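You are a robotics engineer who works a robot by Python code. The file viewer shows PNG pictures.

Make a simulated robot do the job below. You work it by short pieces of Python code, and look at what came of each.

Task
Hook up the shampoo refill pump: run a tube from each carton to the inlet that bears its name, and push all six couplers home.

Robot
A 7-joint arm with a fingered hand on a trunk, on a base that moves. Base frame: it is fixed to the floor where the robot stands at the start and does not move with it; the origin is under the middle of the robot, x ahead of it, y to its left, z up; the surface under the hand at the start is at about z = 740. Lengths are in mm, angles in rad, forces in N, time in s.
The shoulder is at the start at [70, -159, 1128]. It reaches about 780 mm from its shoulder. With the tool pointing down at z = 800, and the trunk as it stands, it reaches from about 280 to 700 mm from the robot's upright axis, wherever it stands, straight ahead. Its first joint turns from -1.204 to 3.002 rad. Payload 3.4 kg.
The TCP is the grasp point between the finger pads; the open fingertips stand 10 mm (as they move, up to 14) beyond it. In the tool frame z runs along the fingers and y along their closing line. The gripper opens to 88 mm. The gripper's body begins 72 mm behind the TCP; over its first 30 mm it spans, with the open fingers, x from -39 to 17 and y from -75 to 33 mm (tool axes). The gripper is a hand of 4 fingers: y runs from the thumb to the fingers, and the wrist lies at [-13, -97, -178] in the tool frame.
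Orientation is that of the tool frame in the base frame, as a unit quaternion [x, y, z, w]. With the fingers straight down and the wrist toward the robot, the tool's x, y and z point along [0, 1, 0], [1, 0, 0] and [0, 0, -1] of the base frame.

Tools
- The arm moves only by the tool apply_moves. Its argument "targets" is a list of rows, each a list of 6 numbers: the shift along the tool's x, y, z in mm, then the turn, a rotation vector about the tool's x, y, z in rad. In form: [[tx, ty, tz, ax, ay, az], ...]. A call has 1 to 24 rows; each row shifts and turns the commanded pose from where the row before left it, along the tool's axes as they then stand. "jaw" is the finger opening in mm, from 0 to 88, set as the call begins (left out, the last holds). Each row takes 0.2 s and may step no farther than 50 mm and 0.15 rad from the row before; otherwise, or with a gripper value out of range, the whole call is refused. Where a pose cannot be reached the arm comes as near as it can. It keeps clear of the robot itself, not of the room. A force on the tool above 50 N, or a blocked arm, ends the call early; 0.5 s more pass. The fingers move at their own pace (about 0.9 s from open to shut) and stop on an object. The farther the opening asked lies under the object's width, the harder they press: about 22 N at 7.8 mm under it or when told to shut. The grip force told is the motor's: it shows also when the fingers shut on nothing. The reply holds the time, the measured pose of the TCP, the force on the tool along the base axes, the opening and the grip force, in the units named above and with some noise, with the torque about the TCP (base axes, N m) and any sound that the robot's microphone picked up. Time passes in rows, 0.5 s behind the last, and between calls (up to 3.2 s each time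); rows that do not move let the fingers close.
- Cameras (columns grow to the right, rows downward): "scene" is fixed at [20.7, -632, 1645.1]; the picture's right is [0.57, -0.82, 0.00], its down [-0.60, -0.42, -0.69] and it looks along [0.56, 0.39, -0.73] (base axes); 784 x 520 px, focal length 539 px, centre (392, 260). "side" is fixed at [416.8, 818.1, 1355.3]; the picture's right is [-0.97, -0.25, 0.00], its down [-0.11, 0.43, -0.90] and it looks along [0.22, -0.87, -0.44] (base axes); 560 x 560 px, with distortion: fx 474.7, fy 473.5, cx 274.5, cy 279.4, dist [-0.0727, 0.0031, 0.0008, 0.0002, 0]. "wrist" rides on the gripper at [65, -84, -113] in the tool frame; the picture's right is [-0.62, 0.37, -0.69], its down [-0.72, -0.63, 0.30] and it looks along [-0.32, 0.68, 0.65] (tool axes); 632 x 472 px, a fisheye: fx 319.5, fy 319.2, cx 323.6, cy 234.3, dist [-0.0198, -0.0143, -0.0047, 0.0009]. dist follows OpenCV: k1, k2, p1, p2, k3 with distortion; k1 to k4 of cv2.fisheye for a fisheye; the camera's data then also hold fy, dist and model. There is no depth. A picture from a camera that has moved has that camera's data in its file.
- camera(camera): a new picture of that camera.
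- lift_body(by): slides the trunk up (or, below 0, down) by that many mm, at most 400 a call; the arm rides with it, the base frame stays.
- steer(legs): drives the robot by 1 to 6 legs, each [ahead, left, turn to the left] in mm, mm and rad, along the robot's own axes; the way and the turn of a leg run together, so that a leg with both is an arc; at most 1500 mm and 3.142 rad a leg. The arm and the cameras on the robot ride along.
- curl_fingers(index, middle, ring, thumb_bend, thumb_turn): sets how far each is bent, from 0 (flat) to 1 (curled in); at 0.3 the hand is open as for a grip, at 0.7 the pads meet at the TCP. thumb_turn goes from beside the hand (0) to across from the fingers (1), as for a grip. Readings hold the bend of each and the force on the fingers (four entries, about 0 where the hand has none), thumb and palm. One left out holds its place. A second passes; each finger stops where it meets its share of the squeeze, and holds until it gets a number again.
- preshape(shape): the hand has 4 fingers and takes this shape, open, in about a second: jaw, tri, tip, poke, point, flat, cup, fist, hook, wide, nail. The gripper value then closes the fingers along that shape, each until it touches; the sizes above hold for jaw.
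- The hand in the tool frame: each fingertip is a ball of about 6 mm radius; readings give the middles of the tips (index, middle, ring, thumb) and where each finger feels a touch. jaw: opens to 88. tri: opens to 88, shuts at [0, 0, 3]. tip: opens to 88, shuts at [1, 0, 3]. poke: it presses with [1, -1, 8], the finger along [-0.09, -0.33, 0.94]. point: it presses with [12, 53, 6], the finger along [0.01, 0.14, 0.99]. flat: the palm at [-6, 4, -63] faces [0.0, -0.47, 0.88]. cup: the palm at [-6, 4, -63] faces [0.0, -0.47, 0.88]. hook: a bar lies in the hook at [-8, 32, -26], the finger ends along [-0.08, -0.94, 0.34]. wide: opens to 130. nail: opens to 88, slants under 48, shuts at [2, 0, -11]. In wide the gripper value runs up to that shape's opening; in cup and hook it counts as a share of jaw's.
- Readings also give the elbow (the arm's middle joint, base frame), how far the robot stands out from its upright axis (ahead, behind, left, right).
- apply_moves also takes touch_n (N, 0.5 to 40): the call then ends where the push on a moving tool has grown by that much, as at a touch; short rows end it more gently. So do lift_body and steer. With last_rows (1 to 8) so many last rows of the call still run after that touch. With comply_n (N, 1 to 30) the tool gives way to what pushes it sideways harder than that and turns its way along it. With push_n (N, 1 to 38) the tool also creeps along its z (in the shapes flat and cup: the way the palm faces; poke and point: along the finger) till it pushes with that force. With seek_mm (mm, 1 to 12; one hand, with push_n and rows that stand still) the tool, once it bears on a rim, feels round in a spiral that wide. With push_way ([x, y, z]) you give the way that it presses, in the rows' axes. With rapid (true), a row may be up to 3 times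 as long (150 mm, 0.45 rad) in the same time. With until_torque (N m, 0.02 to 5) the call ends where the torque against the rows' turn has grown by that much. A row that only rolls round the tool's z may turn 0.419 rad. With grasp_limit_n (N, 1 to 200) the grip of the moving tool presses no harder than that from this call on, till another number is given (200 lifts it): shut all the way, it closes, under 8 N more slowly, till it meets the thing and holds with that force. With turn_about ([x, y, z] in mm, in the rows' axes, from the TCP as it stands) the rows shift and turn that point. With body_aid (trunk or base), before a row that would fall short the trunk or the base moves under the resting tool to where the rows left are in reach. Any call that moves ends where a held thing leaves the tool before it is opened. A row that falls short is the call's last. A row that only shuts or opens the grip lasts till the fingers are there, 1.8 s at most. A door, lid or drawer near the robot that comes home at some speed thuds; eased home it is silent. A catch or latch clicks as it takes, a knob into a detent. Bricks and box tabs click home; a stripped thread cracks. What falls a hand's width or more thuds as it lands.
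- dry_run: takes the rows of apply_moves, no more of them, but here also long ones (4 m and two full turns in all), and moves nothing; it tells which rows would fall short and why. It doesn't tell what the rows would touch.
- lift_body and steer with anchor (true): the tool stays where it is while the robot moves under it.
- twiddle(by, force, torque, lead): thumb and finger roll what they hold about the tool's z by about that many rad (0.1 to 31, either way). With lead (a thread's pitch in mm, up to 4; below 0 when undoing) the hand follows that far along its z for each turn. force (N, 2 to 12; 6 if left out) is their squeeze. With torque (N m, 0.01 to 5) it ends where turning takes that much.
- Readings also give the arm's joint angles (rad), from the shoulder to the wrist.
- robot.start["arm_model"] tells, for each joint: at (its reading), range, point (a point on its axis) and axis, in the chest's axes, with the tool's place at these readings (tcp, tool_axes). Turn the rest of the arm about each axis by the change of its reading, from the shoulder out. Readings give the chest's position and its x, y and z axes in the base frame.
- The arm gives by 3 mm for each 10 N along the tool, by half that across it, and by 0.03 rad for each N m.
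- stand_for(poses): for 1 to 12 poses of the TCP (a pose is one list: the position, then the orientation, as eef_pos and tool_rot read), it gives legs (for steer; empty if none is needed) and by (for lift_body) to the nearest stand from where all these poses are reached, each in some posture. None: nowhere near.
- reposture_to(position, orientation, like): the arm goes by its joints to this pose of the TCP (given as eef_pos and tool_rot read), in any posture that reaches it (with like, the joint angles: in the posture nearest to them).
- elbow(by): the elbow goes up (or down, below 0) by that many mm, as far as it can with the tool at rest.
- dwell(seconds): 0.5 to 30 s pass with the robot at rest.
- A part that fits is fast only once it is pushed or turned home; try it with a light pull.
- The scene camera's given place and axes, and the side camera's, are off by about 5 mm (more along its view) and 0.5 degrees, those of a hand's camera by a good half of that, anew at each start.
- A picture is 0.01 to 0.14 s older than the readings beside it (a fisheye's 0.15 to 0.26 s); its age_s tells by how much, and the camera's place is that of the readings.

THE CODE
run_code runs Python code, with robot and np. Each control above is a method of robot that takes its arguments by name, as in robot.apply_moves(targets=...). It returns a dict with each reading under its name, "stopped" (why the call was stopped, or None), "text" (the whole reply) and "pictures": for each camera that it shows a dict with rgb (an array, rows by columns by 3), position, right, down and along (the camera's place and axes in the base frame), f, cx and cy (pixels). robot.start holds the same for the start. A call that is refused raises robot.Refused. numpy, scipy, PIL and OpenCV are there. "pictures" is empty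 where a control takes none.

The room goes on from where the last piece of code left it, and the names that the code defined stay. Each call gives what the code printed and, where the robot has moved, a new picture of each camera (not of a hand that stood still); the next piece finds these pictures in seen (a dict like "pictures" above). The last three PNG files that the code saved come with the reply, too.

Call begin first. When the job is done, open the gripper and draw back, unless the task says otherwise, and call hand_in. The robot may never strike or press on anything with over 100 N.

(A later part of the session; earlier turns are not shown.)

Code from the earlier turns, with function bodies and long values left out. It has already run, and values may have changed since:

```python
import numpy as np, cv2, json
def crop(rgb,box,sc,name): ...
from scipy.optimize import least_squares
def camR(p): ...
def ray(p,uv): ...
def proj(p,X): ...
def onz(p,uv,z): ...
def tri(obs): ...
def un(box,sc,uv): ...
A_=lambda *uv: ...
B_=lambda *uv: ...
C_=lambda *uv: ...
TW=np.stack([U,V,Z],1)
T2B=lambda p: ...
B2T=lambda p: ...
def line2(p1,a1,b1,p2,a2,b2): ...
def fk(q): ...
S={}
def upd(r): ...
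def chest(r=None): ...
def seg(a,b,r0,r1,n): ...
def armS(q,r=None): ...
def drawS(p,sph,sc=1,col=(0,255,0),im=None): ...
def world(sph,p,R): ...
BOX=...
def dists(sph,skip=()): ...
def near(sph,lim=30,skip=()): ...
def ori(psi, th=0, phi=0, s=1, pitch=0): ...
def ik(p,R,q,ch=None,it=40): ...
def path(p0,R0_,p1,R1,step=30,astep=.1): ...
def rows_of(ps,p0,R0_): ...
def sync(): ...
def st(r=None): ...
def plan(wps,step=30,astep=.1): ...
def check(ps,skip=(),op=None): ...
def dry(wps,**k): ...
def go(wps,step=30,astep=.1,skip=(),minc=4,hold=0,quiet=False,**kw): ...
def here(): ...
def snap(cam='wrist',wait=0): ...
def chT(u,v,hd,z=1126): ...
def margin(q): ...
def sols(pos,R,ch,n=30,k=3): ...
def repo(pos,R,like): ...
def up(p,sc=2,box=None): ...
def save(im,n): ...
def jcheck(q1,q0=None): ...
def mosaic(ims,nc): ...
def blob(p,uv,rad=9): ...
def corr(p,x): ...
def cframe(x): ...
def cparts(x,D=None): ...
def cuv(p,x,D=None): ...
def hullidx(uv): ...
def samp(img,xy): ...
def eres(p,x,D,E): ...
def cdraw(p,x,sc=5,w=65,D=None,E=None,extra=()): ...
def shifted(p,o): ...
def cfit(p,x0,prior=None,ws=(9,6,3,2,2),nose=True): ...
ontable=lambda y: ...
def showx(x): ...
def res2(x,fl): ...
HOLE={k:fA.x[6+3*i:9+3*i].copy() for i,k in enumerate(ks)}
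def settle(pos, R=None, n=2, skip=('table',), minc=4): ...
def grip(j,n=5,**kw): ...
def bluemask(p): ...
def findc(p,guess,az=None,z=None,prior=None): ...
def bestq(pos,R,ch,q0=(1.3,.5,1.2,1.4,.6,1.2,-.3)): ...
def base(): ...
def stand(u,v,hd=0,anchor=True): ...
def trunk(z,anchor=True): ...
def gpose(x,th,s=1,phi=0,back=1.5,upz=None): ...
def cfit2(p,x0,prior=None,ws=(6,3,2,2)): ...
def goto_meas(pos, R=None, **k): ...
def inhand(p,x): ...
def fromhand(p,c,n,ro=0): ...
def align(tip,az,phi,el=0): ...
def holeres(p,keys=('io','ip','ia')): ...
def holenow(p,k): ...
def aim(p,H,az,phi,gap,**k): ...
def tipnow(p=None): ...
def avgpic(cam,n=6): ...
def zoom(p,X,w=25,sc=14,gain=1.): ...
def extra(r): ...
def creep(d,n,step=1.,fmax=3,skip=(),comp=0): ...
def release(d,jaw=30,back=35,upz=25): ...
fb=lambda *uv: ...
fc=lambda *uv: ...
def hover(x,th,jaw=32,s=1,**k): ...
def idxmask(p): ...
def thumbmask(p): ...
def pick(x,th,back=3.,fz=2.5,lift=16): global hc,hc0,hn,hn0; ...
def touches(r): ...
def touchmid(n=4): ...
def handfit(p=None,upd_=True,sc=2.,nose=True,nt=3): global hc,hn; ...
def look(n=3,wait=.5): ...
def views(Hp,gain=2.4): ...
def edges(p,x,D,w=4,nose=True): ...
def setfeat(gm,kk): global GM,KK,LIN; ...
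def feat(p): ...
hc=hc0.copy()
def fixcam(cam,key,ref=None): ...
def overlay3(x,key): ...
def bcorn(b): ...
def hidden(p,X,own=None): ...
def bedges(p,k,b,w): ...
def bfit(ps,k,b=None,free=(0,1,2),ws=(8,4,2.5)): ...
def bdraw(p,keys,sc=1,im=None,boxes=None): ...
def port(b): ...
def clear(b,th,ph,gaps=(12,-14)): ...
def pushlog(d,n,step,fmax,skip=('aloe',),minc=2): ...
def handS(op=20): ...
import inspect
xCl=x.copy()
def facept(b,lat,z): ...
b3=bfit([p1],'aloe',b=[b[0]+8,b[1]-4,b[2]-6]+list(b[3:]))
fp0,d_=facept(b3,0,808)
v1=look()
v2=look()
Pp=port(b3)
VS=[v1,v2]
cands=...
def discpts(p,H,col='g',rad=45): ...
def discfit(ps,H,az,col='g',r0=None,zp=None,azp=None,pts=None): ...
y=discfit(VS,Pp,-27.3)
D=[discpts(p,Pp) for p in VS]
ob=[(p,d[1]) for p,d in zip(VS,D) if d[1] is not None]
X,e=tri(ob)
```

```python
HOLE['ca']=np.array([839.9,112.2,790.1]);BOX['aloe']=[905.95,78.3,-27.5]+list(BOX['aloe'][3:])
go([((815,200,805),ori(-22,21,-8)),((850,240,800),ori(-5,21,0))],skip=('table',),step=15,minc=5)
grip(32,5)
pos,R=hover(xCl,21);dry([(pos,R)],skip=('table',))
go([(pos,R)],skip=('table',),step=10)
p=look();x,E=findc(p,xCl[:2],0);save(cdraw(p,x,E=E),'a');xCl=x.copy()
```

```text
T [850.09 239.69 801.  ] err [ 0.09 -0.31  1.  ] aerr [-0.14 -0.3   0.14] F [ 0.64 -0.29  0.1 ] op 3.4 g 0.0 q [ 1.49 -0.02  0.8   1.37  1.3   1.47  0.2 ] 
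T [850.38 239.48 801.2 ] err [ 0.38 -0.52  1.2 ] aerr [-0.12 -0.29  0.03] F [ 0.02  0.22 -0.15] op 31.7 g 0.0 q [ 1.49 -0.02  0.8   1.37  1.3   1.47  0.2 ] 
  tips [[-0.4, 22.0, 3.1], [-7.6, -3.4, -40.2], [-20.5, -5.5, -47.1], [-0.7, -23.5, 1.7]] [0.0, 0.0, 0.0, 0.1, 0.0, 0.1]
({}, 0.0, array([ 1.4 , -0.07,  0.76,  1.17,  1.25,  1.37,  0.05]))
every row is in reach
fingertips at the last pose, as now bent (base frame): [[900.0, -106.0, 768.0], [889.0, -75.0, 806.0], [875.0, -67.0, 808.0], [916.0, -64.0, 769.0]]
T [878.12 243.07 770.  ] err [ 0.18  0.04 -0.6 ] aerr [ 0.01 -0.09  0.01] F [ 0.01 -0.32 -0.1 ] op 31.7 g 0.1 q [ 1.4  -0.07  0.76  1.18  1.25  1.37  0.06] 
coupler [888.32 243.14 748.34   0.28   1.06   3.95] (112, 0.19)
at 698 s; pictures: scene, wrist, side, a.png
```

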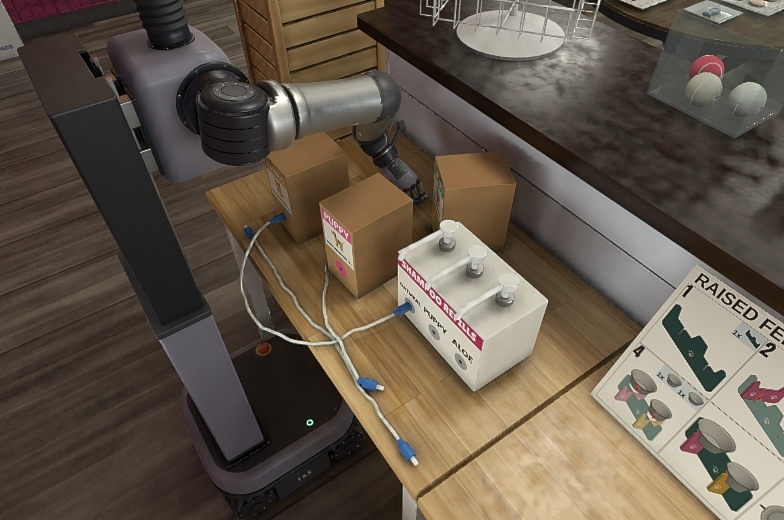

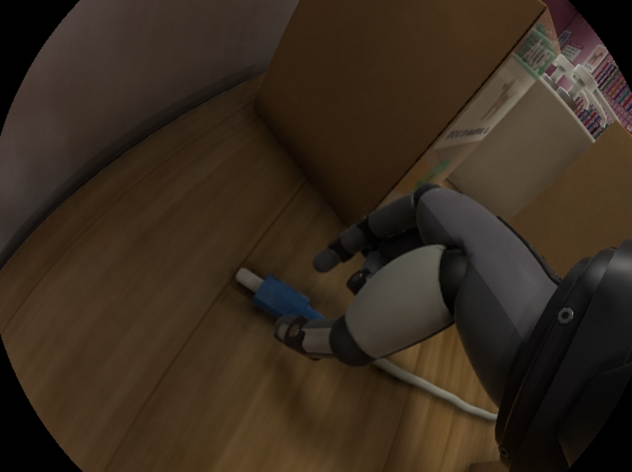

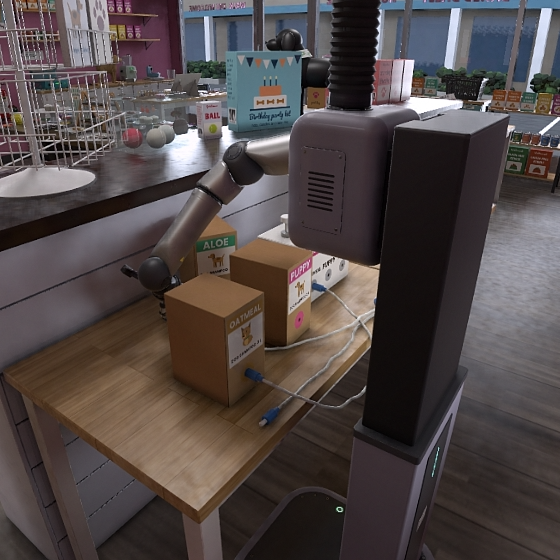

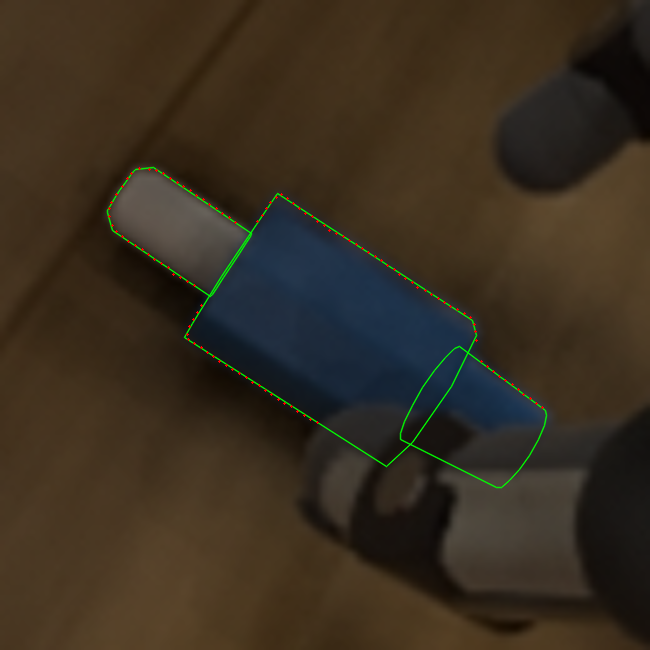

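```python
p=pick(xCl,21,back=1.5)
```

```text
on table [888.34 243.14 748.34   0.27   0.94   4.37] (111, 0.31)
T [886.18 243.24 749.8 ] err [ 0.35 -0.08  1.  ] aerr [0.04 0.05 0.04] F [-0.7  -0.36  3.64] op 31.8 g 0.0 q [ 1.33 -0.11  0.74  1.04  1.24  1.33  0.01] ['touch: [[-4.5, 23.3, 8.7], -, -, [-5.5, -25.0, 9.6]]']
[0.7, 0.0, 0.0, 0.1, 2.6, 0.0]
T [886.92 242.13 749.4 ] err [ 1.09 -1.19  0.6 ] aerr [-0.05 -0.1   0.01] F [-0.1  -0.3   3.26] op 9.8 g 22.4 q [ 1.33 -0.11  0.74  1.04  1.24  1.33  0.01] ['touch: [[0.3, 7.9, 4.5], -, -, [0.4, -9.9, 1.8]]']
  tips [[1.3, 10.0, 3.4], [-6.3, -2.4, -48.0], [-21.1, -4.7, -53.0], [-0.1, -12.9, 1.6]] [24.8, 0.0, 0.0, 0.0, 22.8, 0.0]
T [886.49 241.86 765.9 ] err [ 0.66 -1.46  1.1 ] aerr [0.04 0.05 0.04] F [-0.57 -1.61 -0.4 ] op 10.8 g 9.9 q [ 1.38 -0.09  0.75  1.11  1.25  1.35  0.02] ['touch: [[0.8, 7.7, 3.8], -, -, [1.0, -10.2, 2.6]]']
coupler [887.32 243.33 762.33  -0.8    5.84   4.94] (74, 0.26) hand [ 0.96 -0.74  2.81] [0.97 0.02 0.26] pitch 15.1 tip [914.31 242.95 765.09] touch [ 0.77  8.03  4.37  1.4  -9.5   2.63]
at 712 s; pictures: scene, wrist, side, a.png
```

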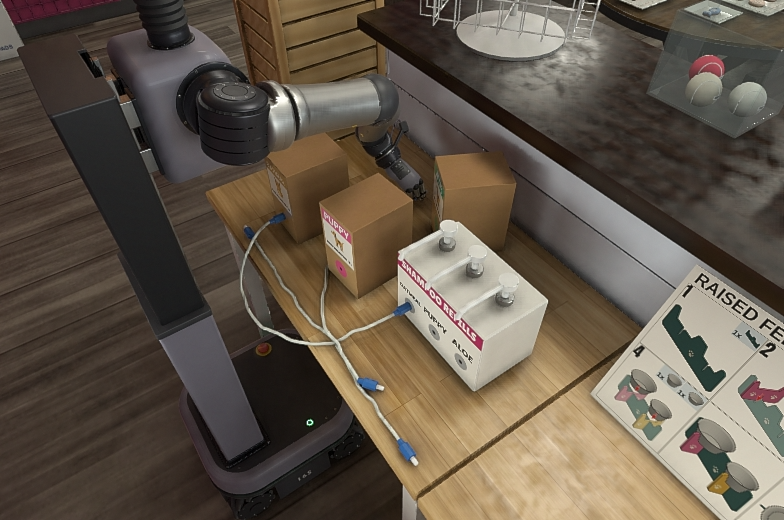

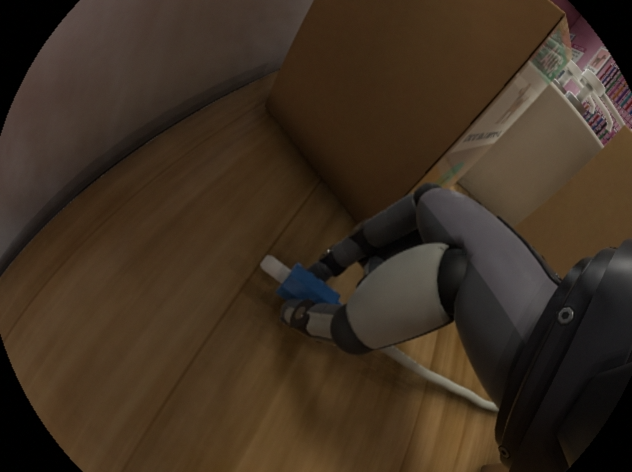

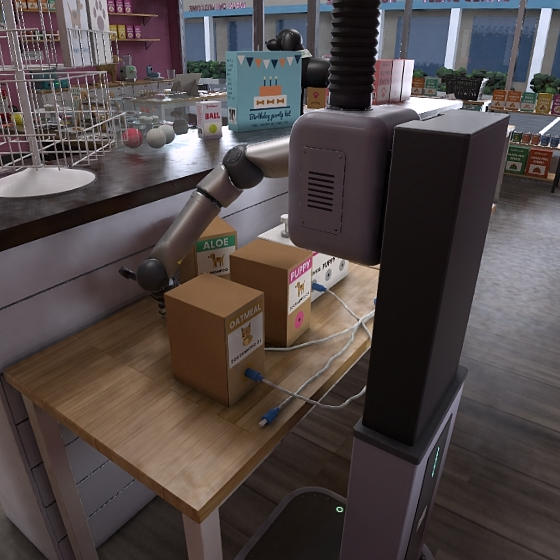

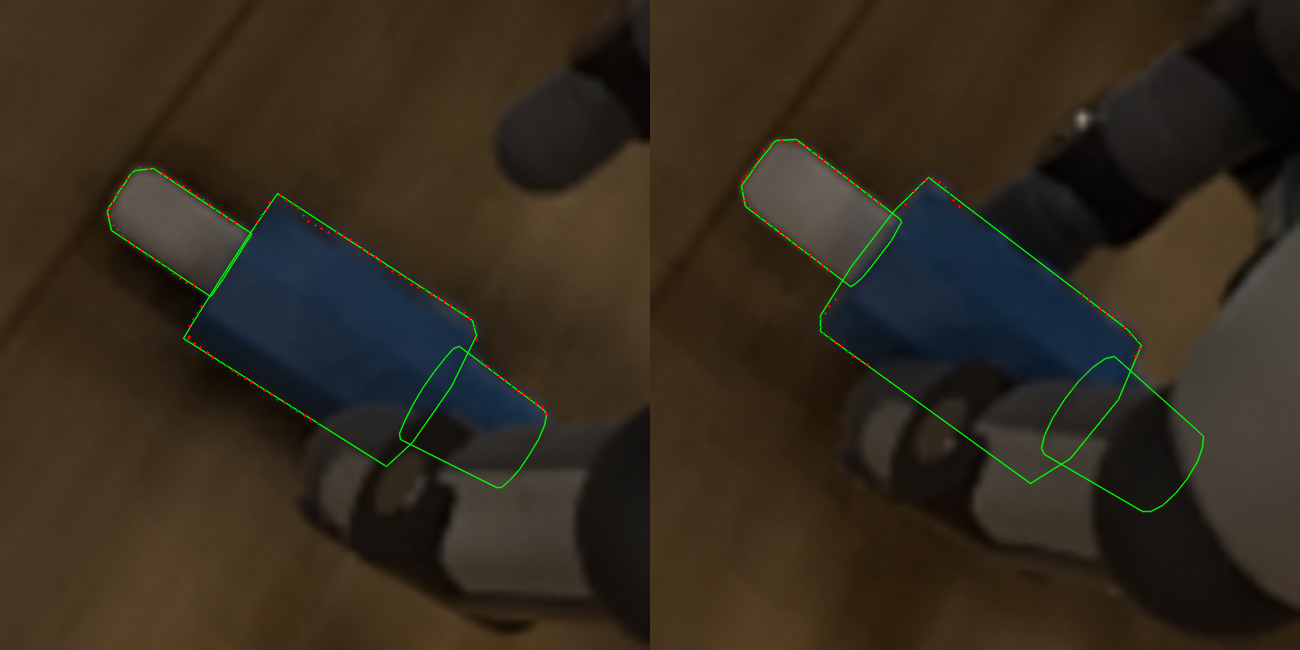

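```python
go([((860,235,792),ori(-8,16,-4))],skip=('table',),step=8)
p,x,E,tip=handfit();save(cdraw(p,x,E=E),'a');print(S['r']['finger forces'],S['r']['grasp_force'])
```

```text
T [859.96 235.1  791.8 ] err [-0.04  0.1  -0.2 ] aerr [-0.11  0.01  0.04] F [ 0.63  0.03 -0.2 ] op 10.5 g 10.2 q [ 1.42 -0.08  0.81  1.14  1.4   1.52  0.02] ['touch: [[-0.6, 8.6, 3.7], -, -, [0.0, -10.9, 1.9]]']
coupler [862.65 237.11 790.68  -8.62  -0.14   5.68] (75, 0.24) hand [ 1.02 -1.21  1.63] [0.96 0.01 0.28] pitch 16.2 tip [889.48 233.04 790.62] touch [ -0.13   7.77   4.07   0.1  -10.2    1.7 ]
[9.8, 0.1, 0.0, 0.0, 9.7, 0.1] 9.6
at 716 s; pictures: scene, wrist, side, a.png
```

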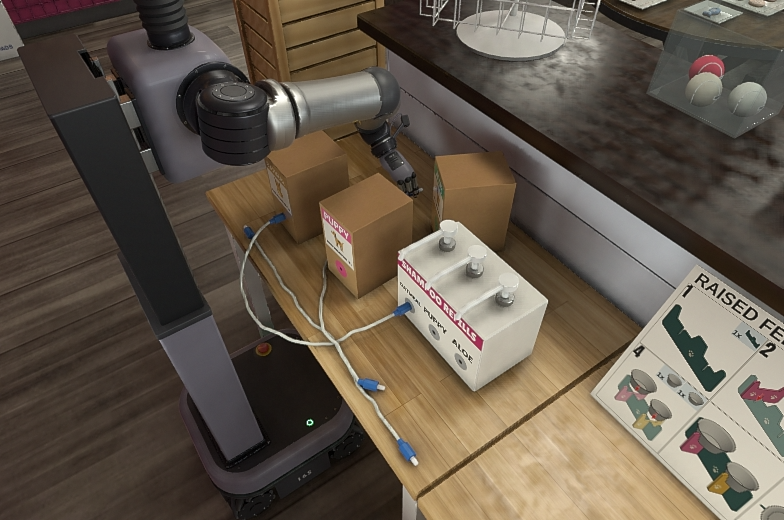

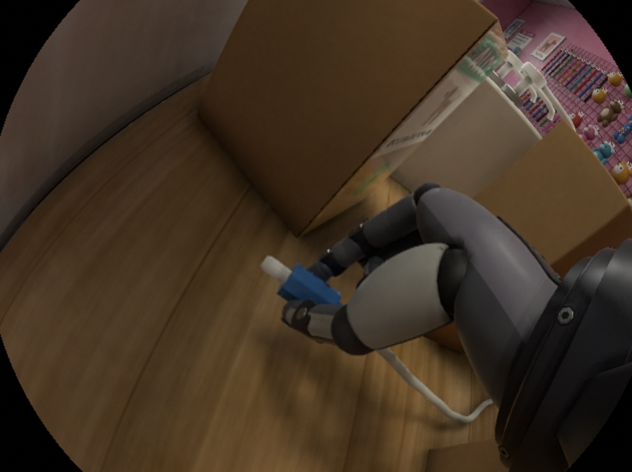

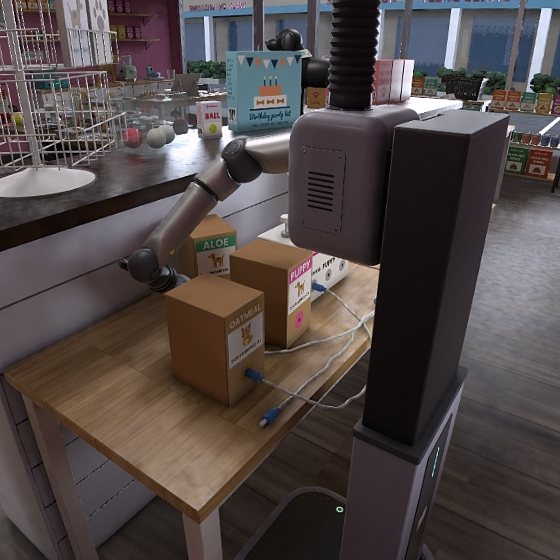

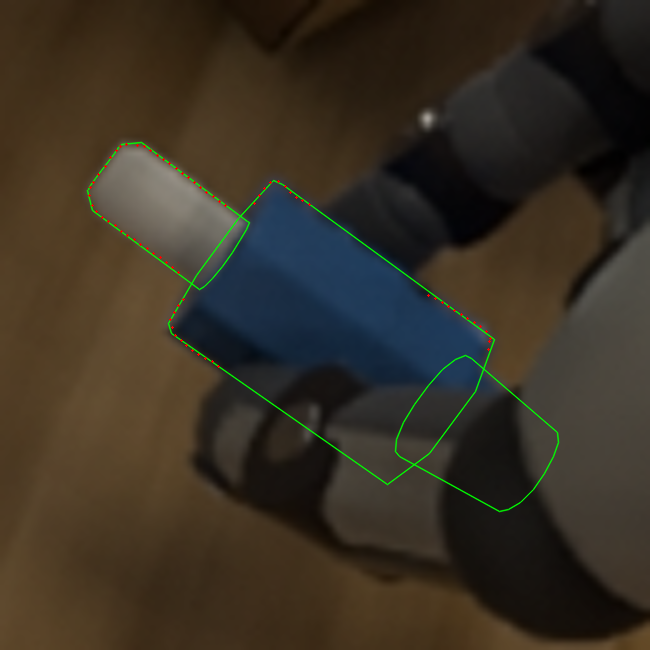

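```python
go([((878,240,762),ori(-5,16,0))],skip=('table',),step=8)
go([((880,240,750),ori(-5,16,0))],skip=('table',),step=3,hold=3)
print(S['r']['mean force'])
grip(32,5)
go([((872,240,770),ori(-5,26))],skip=('table',),step=8)
p=look();x,E=findc(p,(880,240),-5);save(cdraw(p,x,E=E),'a');xCl=x.copy()
```

```text
T [879.05 238.07 761.5 ] err [ 1.05 -1.93 -0.5 ] aerr [ 0.38  0.01 -0.17] F [-0.7   0.16  0.1 ] op 10.5 g 9.7 q [ 1.35 -0.09  0.8   1.03  1.35  1.4  -0.06] ['touch: [[0.2, 7.8, 4.0], -, -, [0.2, -9.7, 1.9]]']
T [880.17 238.5  749.6 ] err [ 0.17 -1.5  -0.4 ] aerr [ 0.24 -0.01  0.04] F [-0.67 -0.52  2.33] op 9.5 g 19.8 q [ 1.31 -0.11  0.79  0.96  1.34  1.38 -0.08] ['touch: [[0.1, 7.9, 3.7], -, -, [-0.2, -8.6, 2.2]]']
[-0.81, -0.25, 2.33]
T [880.29 238.76 749.9 ] err [ 0.29 -1.24 -0.1 ] aerr [ 0.24 -0.01  0.04] F [0.16 0.3  1.74] op 30.5 g 0.1 q [ 1.31 -0.11  0.79  0.96  1.34  1.38 -0.08] ['touch: [[-3.5, 23.7, 10.1], -, -, [-5.3, -24.7, 9.9]]']
  tips [[0.6, 23.6, 4.0], [-7.2, -2.6, -39.5], [-20.2, -6.4, -45.3], [-0.3, -23.0, 3.3]] [1.9, 0.0, 0.0, 0.1, 0.6, 0.0]
T [872.26 239.34 769.6 ] err [ 0.26 -0.66 -0.4 ] aerr [0.1  0.16 0.09] F [ 0.62  0.34 -0.6 ] op 29.7 g 0.0 q [ 1.39 -0.09  0.74  1.19  1.24  1.41  0.21] 
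coupler [880.62 239.44 748.26  -3.61  -0.81   5.08] (96, 0.25)
at 725 s; pictures: scene, wrist, side, a.png
```

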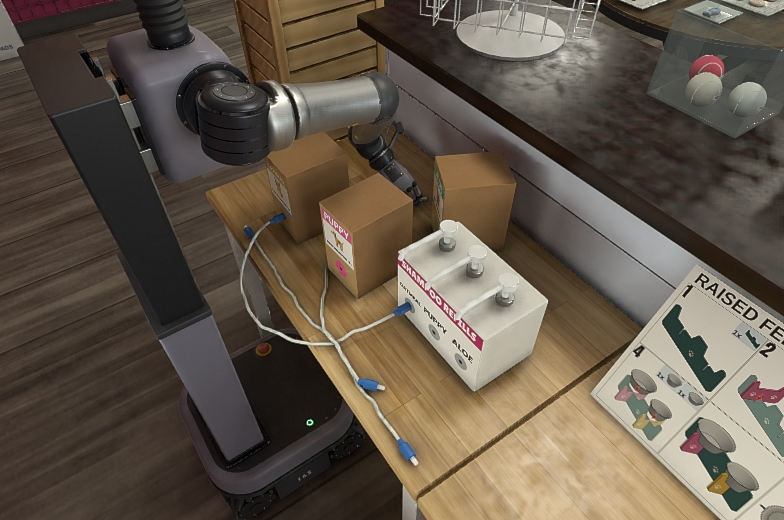

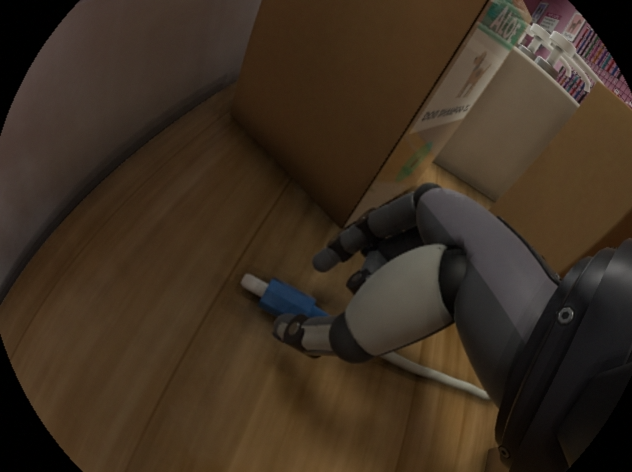

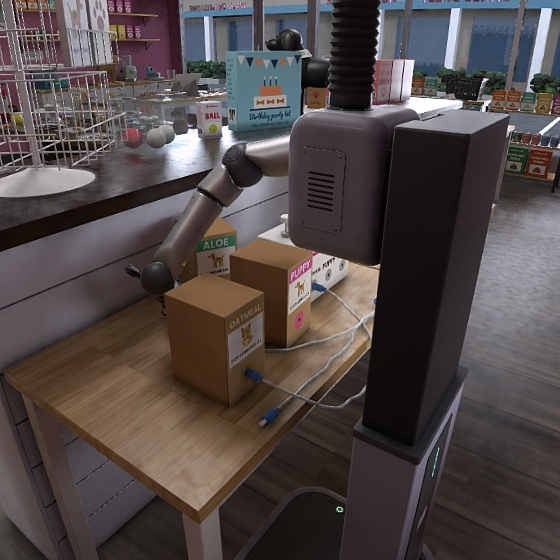

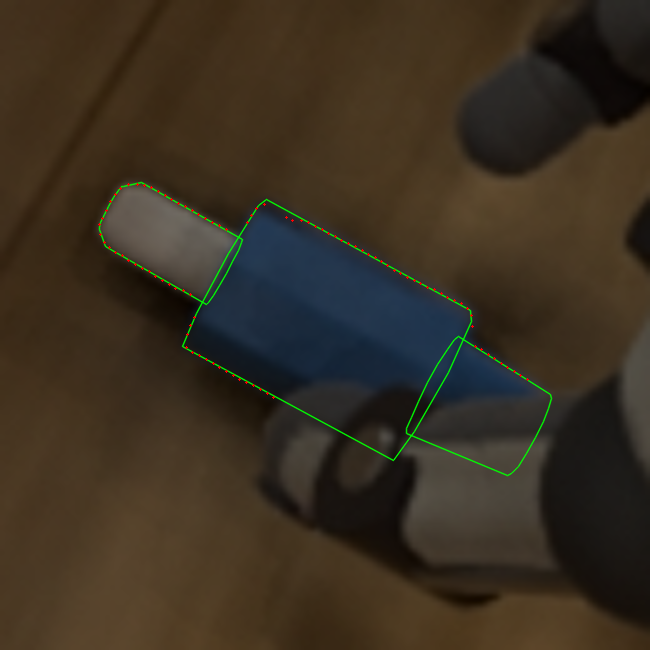

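```python
p=pick(xCl,26,back=2.5,fz=3.5)
print(S['r']['finger forces'],S['r']['grasp_force'])
```

```text
on table [880.61 239.45 748.24  -3.4   -0.62   4.38] (94, 0.22)
T [875.97 240.54 750.4 ] err [-0.21 -0.05  1.8 ] aerr [ 0.11  0.25 -0.06] F [-1.1   0.12  4.16] op 32.4 g 0.1 q [ 1.33 -0.11  0.72  1.1   1.21  1.36  0.17] ['touch: [-, -, -, [-4.2, -24.0, 9.6]]']
[0.0, 0.1, 0.1, 0.0, 3.7, 0.1]
T [876.66 240.7  750.1 ] err [0.48 0.11 1.5 ] aerr [ 0.02  0.12 -0.08] F [-0.14  0.85  3.77] op 7.7 g 21.6 q [ 1.33 -0.12  0.72  1.09  1.21  1.36  0.17] ['touch: [[1.4, 7.2, 4.6], -, -, [0.9, -10.0, 3.6]]']
  tips [[1.2, 10.9, 4.8], [-7.0, -2.1, -47.8], [-20.8, -5.3, -53.8], [0.1, -13.0, 2.4]] [23.9, 0.0, 0.0, 0.0, 24.0, 0.0]
T [874.19 239.33 764.  ] err [-2.   -1.26 -0.6 ] aerr [ 0.    0.23 -0.09] F [0.78 0.19 0.6 ] op 9.5 g 10.1 q [ 1.38 -0.1   0.73  1.17  1.22  1.39  0.19] ['touch: [[0.4, 8.0, 4.3], -, -, [0.6, -8.9, 2.8]]']
coupler [879.18 241.05 763.34  -2.35  -0.42   6.96] (84, 0.21) hand [ 3.82 -0.44  3.69] [ 0.9  -0.02  0.44] pitch 26.2 tip [906.29 239.94 763.14] touch [ 0.97  8.27  3.9   0.9  -9.13  2.8 ]
[10.9, 0.0, 0.0, 0.0, 10.9, 0.0] 9.7
at 738 s; pictures: scene, wrist, side, a.png
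```

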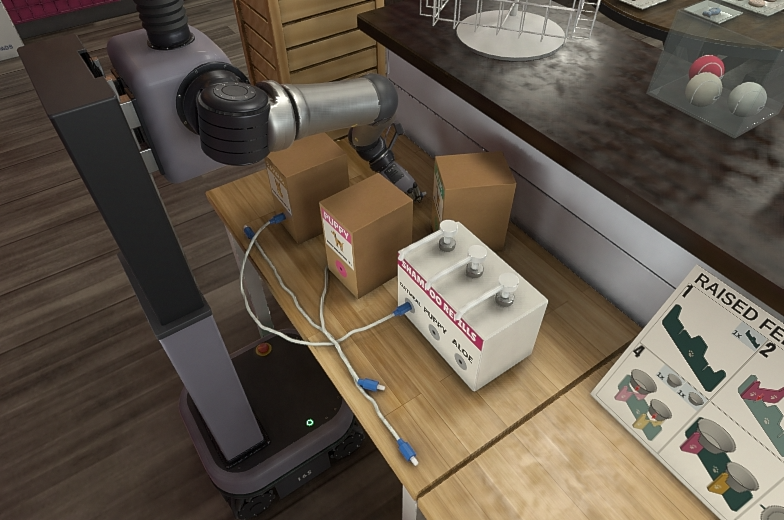

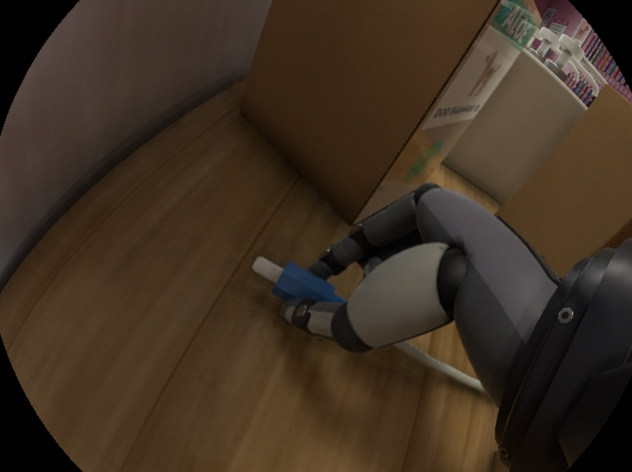

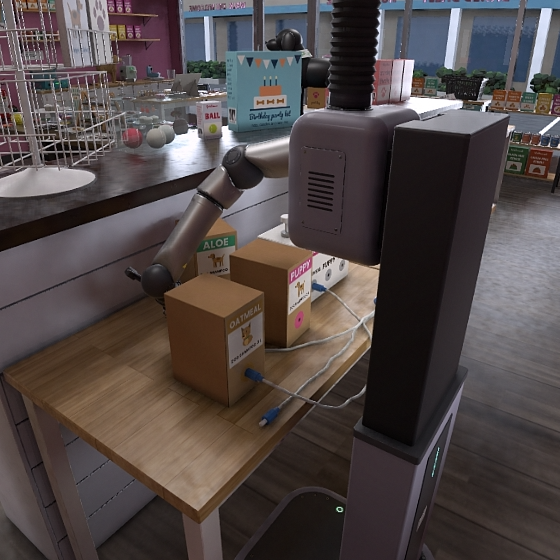

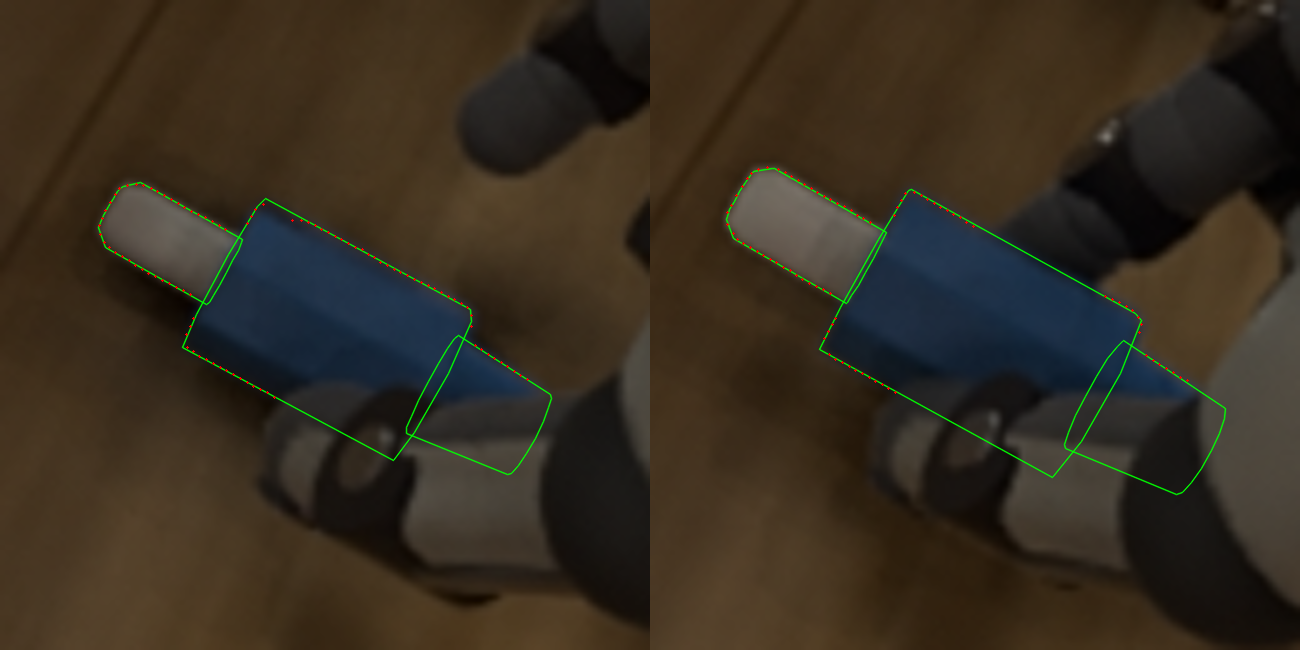

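```python
AZ=-27.5;dA=np.array([np.cos(np.radians(AZ)),np.sin(np.radians(AZ)),0]);lA=np.array([-dA[1],dA[0],0]);HA=HOLE['ca']
for ph in (-10,-15,-20,-24):
    for g in (14,8,-15):
        pos,R=align(HA-dA*g,AZ,ph);q,e=ik(T2B(pos),R,S['r']['joint angles'])
        print(ph,g,near(np.vstack([world(handS(10),T2B(pos),R),armS(q)]),30,('table',)),np.round(q,2),round(e,2))
pos,R=align(HA-dA*12,AZ,-18)
wp=[((850,232,795),ori(-12,25,-6)),(align(HA-dA*14+lA*75,AZ,-12)),(align(HA-dA*12+lA*35,AZ,-18)),(pos,R)]
print([w[0] for w in wp]);dry(wp,skip=('table',));dry(wp+[align(HA+dA*20,AZ,-18)],skip=('table',))
```

```text
-10 14 {'oat': (19.8, 54), 'puppy': (0.5, 45)} [1.43 0.11 0.75 1.42 1.42 1.65 0.49] 0.0
-10 8 {'oat': (25.2, 54), 'puppy': (5.7, 45)} [1.43 0.11 0.75 1.4  1.41 1.64 0.47] 0.0
-10 -15 {'puppy': (25.3, 45), 'aloe': (9.5, 26)} [1.43 0.12 0.74 1.33 1.41 1.62 0.39] 0.0
-15 14 {'oat': (25.0, 54), 'puppy': (3.0, 45)} [1.4  0.06 0.73 1.33 1.45 1.71 0.43] 0.0
-15 8 {'puppy': (8.2, 45)} [1.4  0.06 0.73 1.31 1.45 1.7  0.41] 0.0
-15 -15 {'puppy': (27.8, 45), 'aloe': (9.5, 26)} [1.39 0.06 0.72 1.24 1.44 1.68 0.34] 0.0
-20 14 {'oat': (27.3, 71), 'puppy': (5.5, 21)} [1.36 0.   0.71 1.23 1.47 1.77 0.37] 0.0
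-20 8 {'puppy': (10.7, 21)} [1.36 0.   0.71 1.21 1.47 1.77 0.35] 0.0
-20 -15 {'aloe': (9.5, 26)} [1.35 0.01 0.7  1.14 1.46 1.74 0.28] 0.0
-24 14 {'oat': (24.0, 70), 'puppy': (7.4, 21)} [ 1.32 -0.04  0.69  1.15  1.49  1.82  0.32] 0.0
-24 8 {'oat': (28.2, 70), 'puppy': (12.5, 21)} [ 1.32 -0.04  0.69  1.13  1.48  1.81  0.3 ] 0.0
-24 -15 {'aloe': (9.5, 26)} [ 1.32 -0.04  0.67  1.05  1.47  1.79  0.22] 0.0
[(850, 232, 795), array([833.55, 200.06, 791.75]), array([816.93, 163.8 , 791.74]), array([800.77, 132.76, 791.74])]
({'puppy': (6.2, 45), 'oat': (27.8, 71)}, 0.001, array([1.37, 0.03, 0.72, 1.27, 1.46, 1.74, 0.39]))
every row is in reach
fingertips at the last pose, as now bent (base frame): [[789.0, -170.0, 792.0], [788.0, -130.0, 831.0], [779.0, -118.0, 830.0], [806.0, -155.0, 786.0]]
({'puppy': (6.2, 45), 'oat': (27.8, 71), 'aloe': (4.5, 26)}, 0.001, array([1.37, 0.03, 0.71, 1.16, 1.44, 1.72, 0.29]))
every row is in reach
fingertips at the last pose, as now bent (base frame): [[810.0, -194.0, 792.0], [809.0, -153.0, 831.0], [800.0, -142.0, 830.0], [827.0, -179.0, 786.0]]
at 738 s; pictures: scene, wrist, side
```

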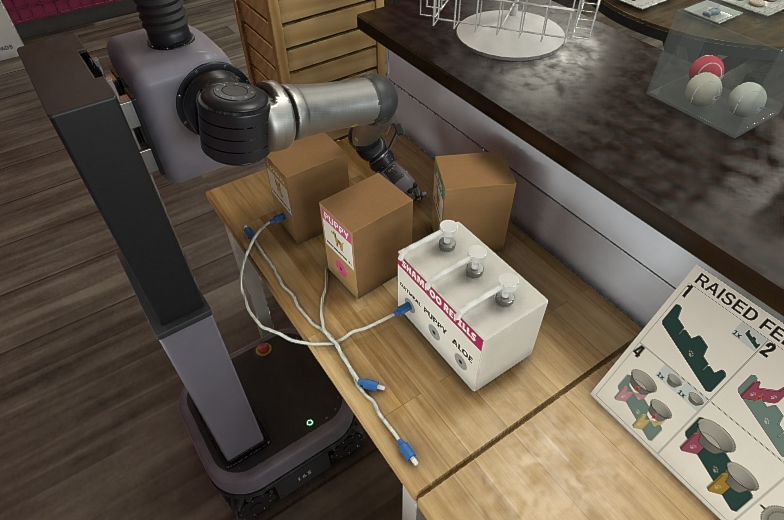

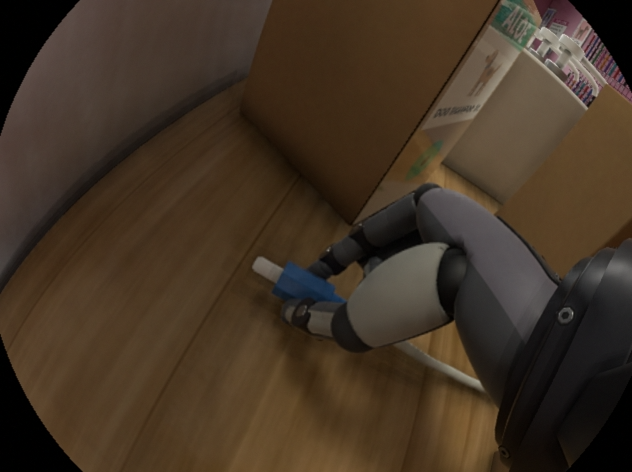

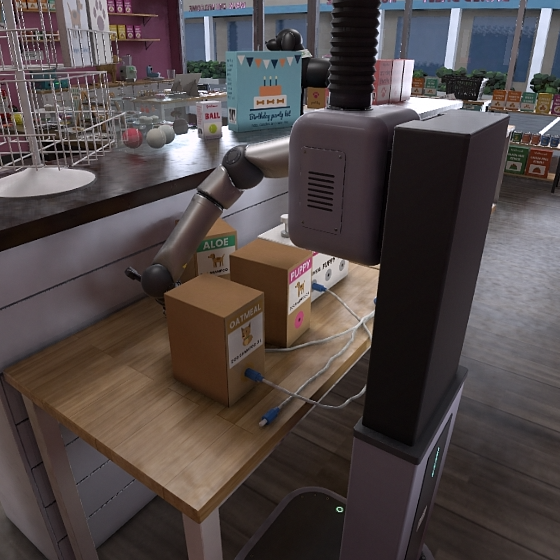

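```python
go(wp[:2],skip=('table',),step=10)
pa,x,E,tip=handfit()
go([align(HA-dA*12+lA*35,AZ,-18)],skip=('table',),step=8)
pb,x,E,tip=handfit()
go([align(HA-dA*10,AZ,-18)],skip=('table',),step=6)
p,x,E,tip=handfit()
print('tip-hole along,left,z',(tip-HA)@dA,(tip-HA)@lA,tip[2]-HA[2])
for q_ in (pa,pb,p): discfit([q_],HA,AZ,r0=20.2,zp=790.1);bfit([q_],'aloe')
save(np.hstack([cdraw(p,x,E=E),zoom(p,HA,65,5,2.2)]),'a')
```

```text
T [832.84 200.62 791.2 ] err [-0.71  0.57 -0.55] aerr [ 0.22 -0.01 -0.27] F [-0.09 -0.04 -0.1 ] op 10.0 g 10.3 q [ 1.32 -0.13  0.79  1.    1.48  1.73  0.3 ] ['touch: [[1.1, 8.2, 4.0], -, -, [1.9, -8.5, 3.4]]']
coupler [837.93 199.67 789.17 -29.81   2.97  -2.99] (81, 0.14) hand [ 4.51 -0.66  3.1 ] [0.92 0.03 0.4 ] pitch 23.7 tip [861.45 186.2  790.58] touch [ 1.23  7.63  4.    2.5  -8.97  2.93]
T [815.77 163.33 792.  ] err [-0.62 -0.06  0.67] aerr [-0.07 -0.15 -0.38] F [-0.62 -0.34  0.6 ] op 8.6 g 9.9 q [ 1.35 -0.06  0.75  1.12  1.48  1.76  0.27] ['touch: [[2.1, 7.0, 4.5], -, -, [1.6, -10.0, 2.9]]']
coupler [823.21 162.98 789.09 -28.26  -0.87  27.95] (70, 0.21) hand [ 5.43 -1.53  3.71] [0.91 0.04 0.42] pitch 24.9 tip [847.11 150.13 788.68] touch [  2.6    7.07   4.     2.73 -10.13   2.83]
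T [800.67 132.67 792.5 ] err [0.03 1.55 0.83] aerr [-0.03 -0.19 -0.11] F [-0.07  0.19  0.  ] op 8.4 g 9.9 q [1.39 0.04 0.72 1.31 1.45 1.72 0.36] ['touch: [[3.5, 7.0, 3.6], -, -, [2.6, -10.3, 3.4]]']
coupler [806.41 129.3  790.13 -26.14   6.     1.51] (57, 0.22) hand [ 6.13 -1.64  3.47] [0.95 0.04 0.32] pitch 18.8 tip [830.63 117.42 792.97] touch [ 3.57  6.67  4.23  2.87 -9.97  2.9 ]
tip-hole along,left,z -10.628689485331106 0.34649556075185756 2.86802712604117
disc [839.83 113.78 790.1  -27.61  20.2 ] 9.89
aloe [905.44  77.73 -27.21  74.17  56.68 740.   939.99] 45 0.23
disc [840.71 114.06 790.1  -26.95  20.21] 10.29
aloe [906.53  78.2  -27.3   74.17  56.68 740.   939.99] 48 0.23
disc [838.77 111.88 790.1  -26.93  19.78] 0.26
aloe [905.01  76.56 -27.6   74.17  56.68 740.   939.99] 46 0.27
at 751 s; pictures: scene, wrist, side, a.png
```

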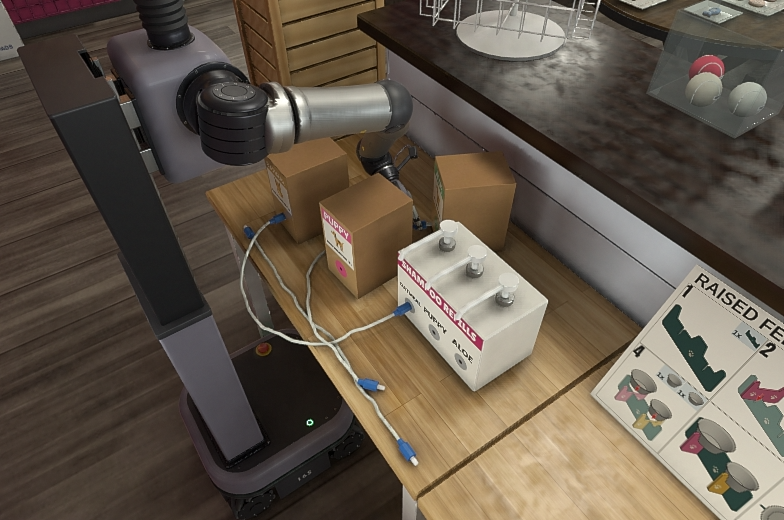

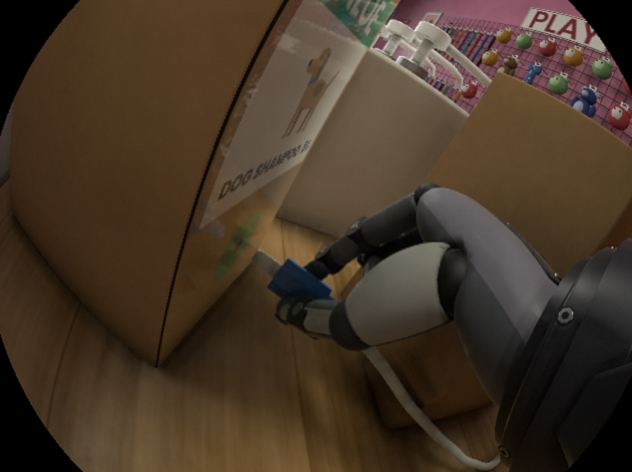

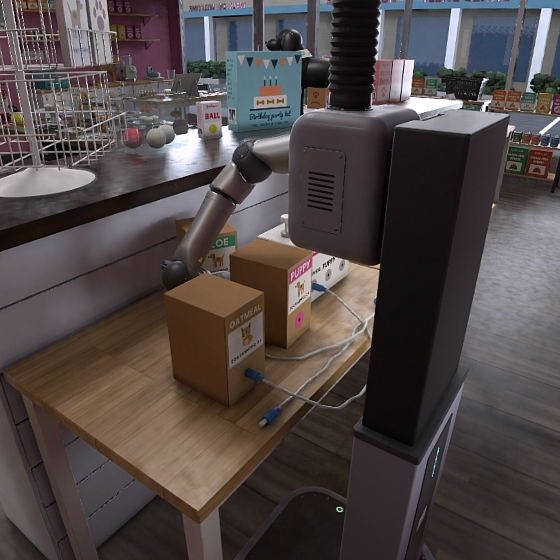

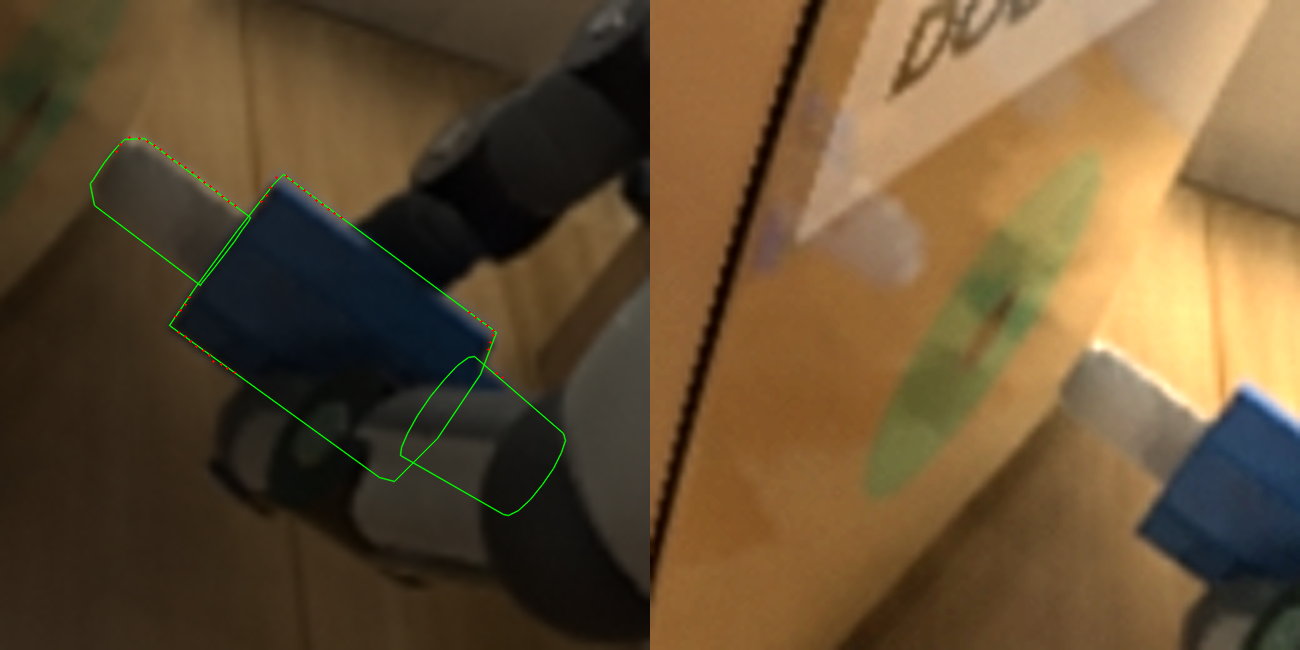

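```python
def rel(tip,H=None,d=None):
    H=HA if H is None else H;d=dA if d is None else d;l=np.array([-d[1],d[0],0])
    print('tip-hole along,left,z',np.round([(tip-H)@d,(tip-H)@l,tip[2]-H[2]],2))
hc0=hc.copy()
p,x,E,tip=handfit();rel(tip);print(S['r']['fingertips'])
hc0=hc.copy()
aim(p,HA,AZ,-15,12,skip=('table',))
p,x,E,tip=handfit();rel(tip);print(S['r']['fingertips'],S['r']['grasp_force'])
y=discfit([p],HA,AZ,r0=20.2,zp=790.1);bb=bfit([p],'aloe');print(port(bb))
save(np.hstack([cdraw(p,x,E=E),zoom(p,HA,65,5,2.2)]),'a')
```

```text
coupler [806.18 129.34 790.03 -23.77   7.82   1.15] (57, 0.29) hand [ 5.88 -1.61  3.49] [0.96 0.02 0.28] pitch 16.3 tip [830.78 118.5  793.72] touch [  3.     7.13   3.77   3.03 -10.37   2.93]
tip-hole along,left,z [-11.     1.38   3.62]
[[2.2, 10.6, 3.9], [-6.6, -1.6, -49.1], [-20.5, -3.2, -55.8], [4.2, -14.4, 2.5]]
T [799.92 132.39 792.2 ] err [-0.    0.11 -0.4 ] aerr [-0.16 -0.22  0.26] F [ 0.21 -0.56 -0.7 ] op 8.4 g 9.7 q [1.42 0.1  0.77 1.31 1.51 1.69 0.24] ['touch: [[3.2, 7.0, 3.8], -, -, [3.1, -9.5, 3.5]]']
coupler [805.96 131.96 790.26 -26.64   0.36 -11.36] (62, 0.26) hand [ 5.65 -1.62  3.07] [0.96 0.01 0.27] pitch 15.9 tip [830.22 119.79 790.43] touch [  3.2    6.87   3.97   2.97 -10.13   3.23]
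tip-hole along,left,z [-12.09   2.26   0.33]
[[2.2, 10.6, 3.9], [-6.6, -1.6, -49.1], [-20.5, -3.2, -55.8], [3.1, -14.4, 2.6]] 10.0
disc [838.97 138.87 790.1  -71.43  20.2 ] 2.7
aloe [905.04  78.4  -27.4   74.17  56.68 740.   939.99] 48 0.27
[839.2  112.53 790.1 ]
at 758 s; pictures: scene, wrist, side, a.png
```

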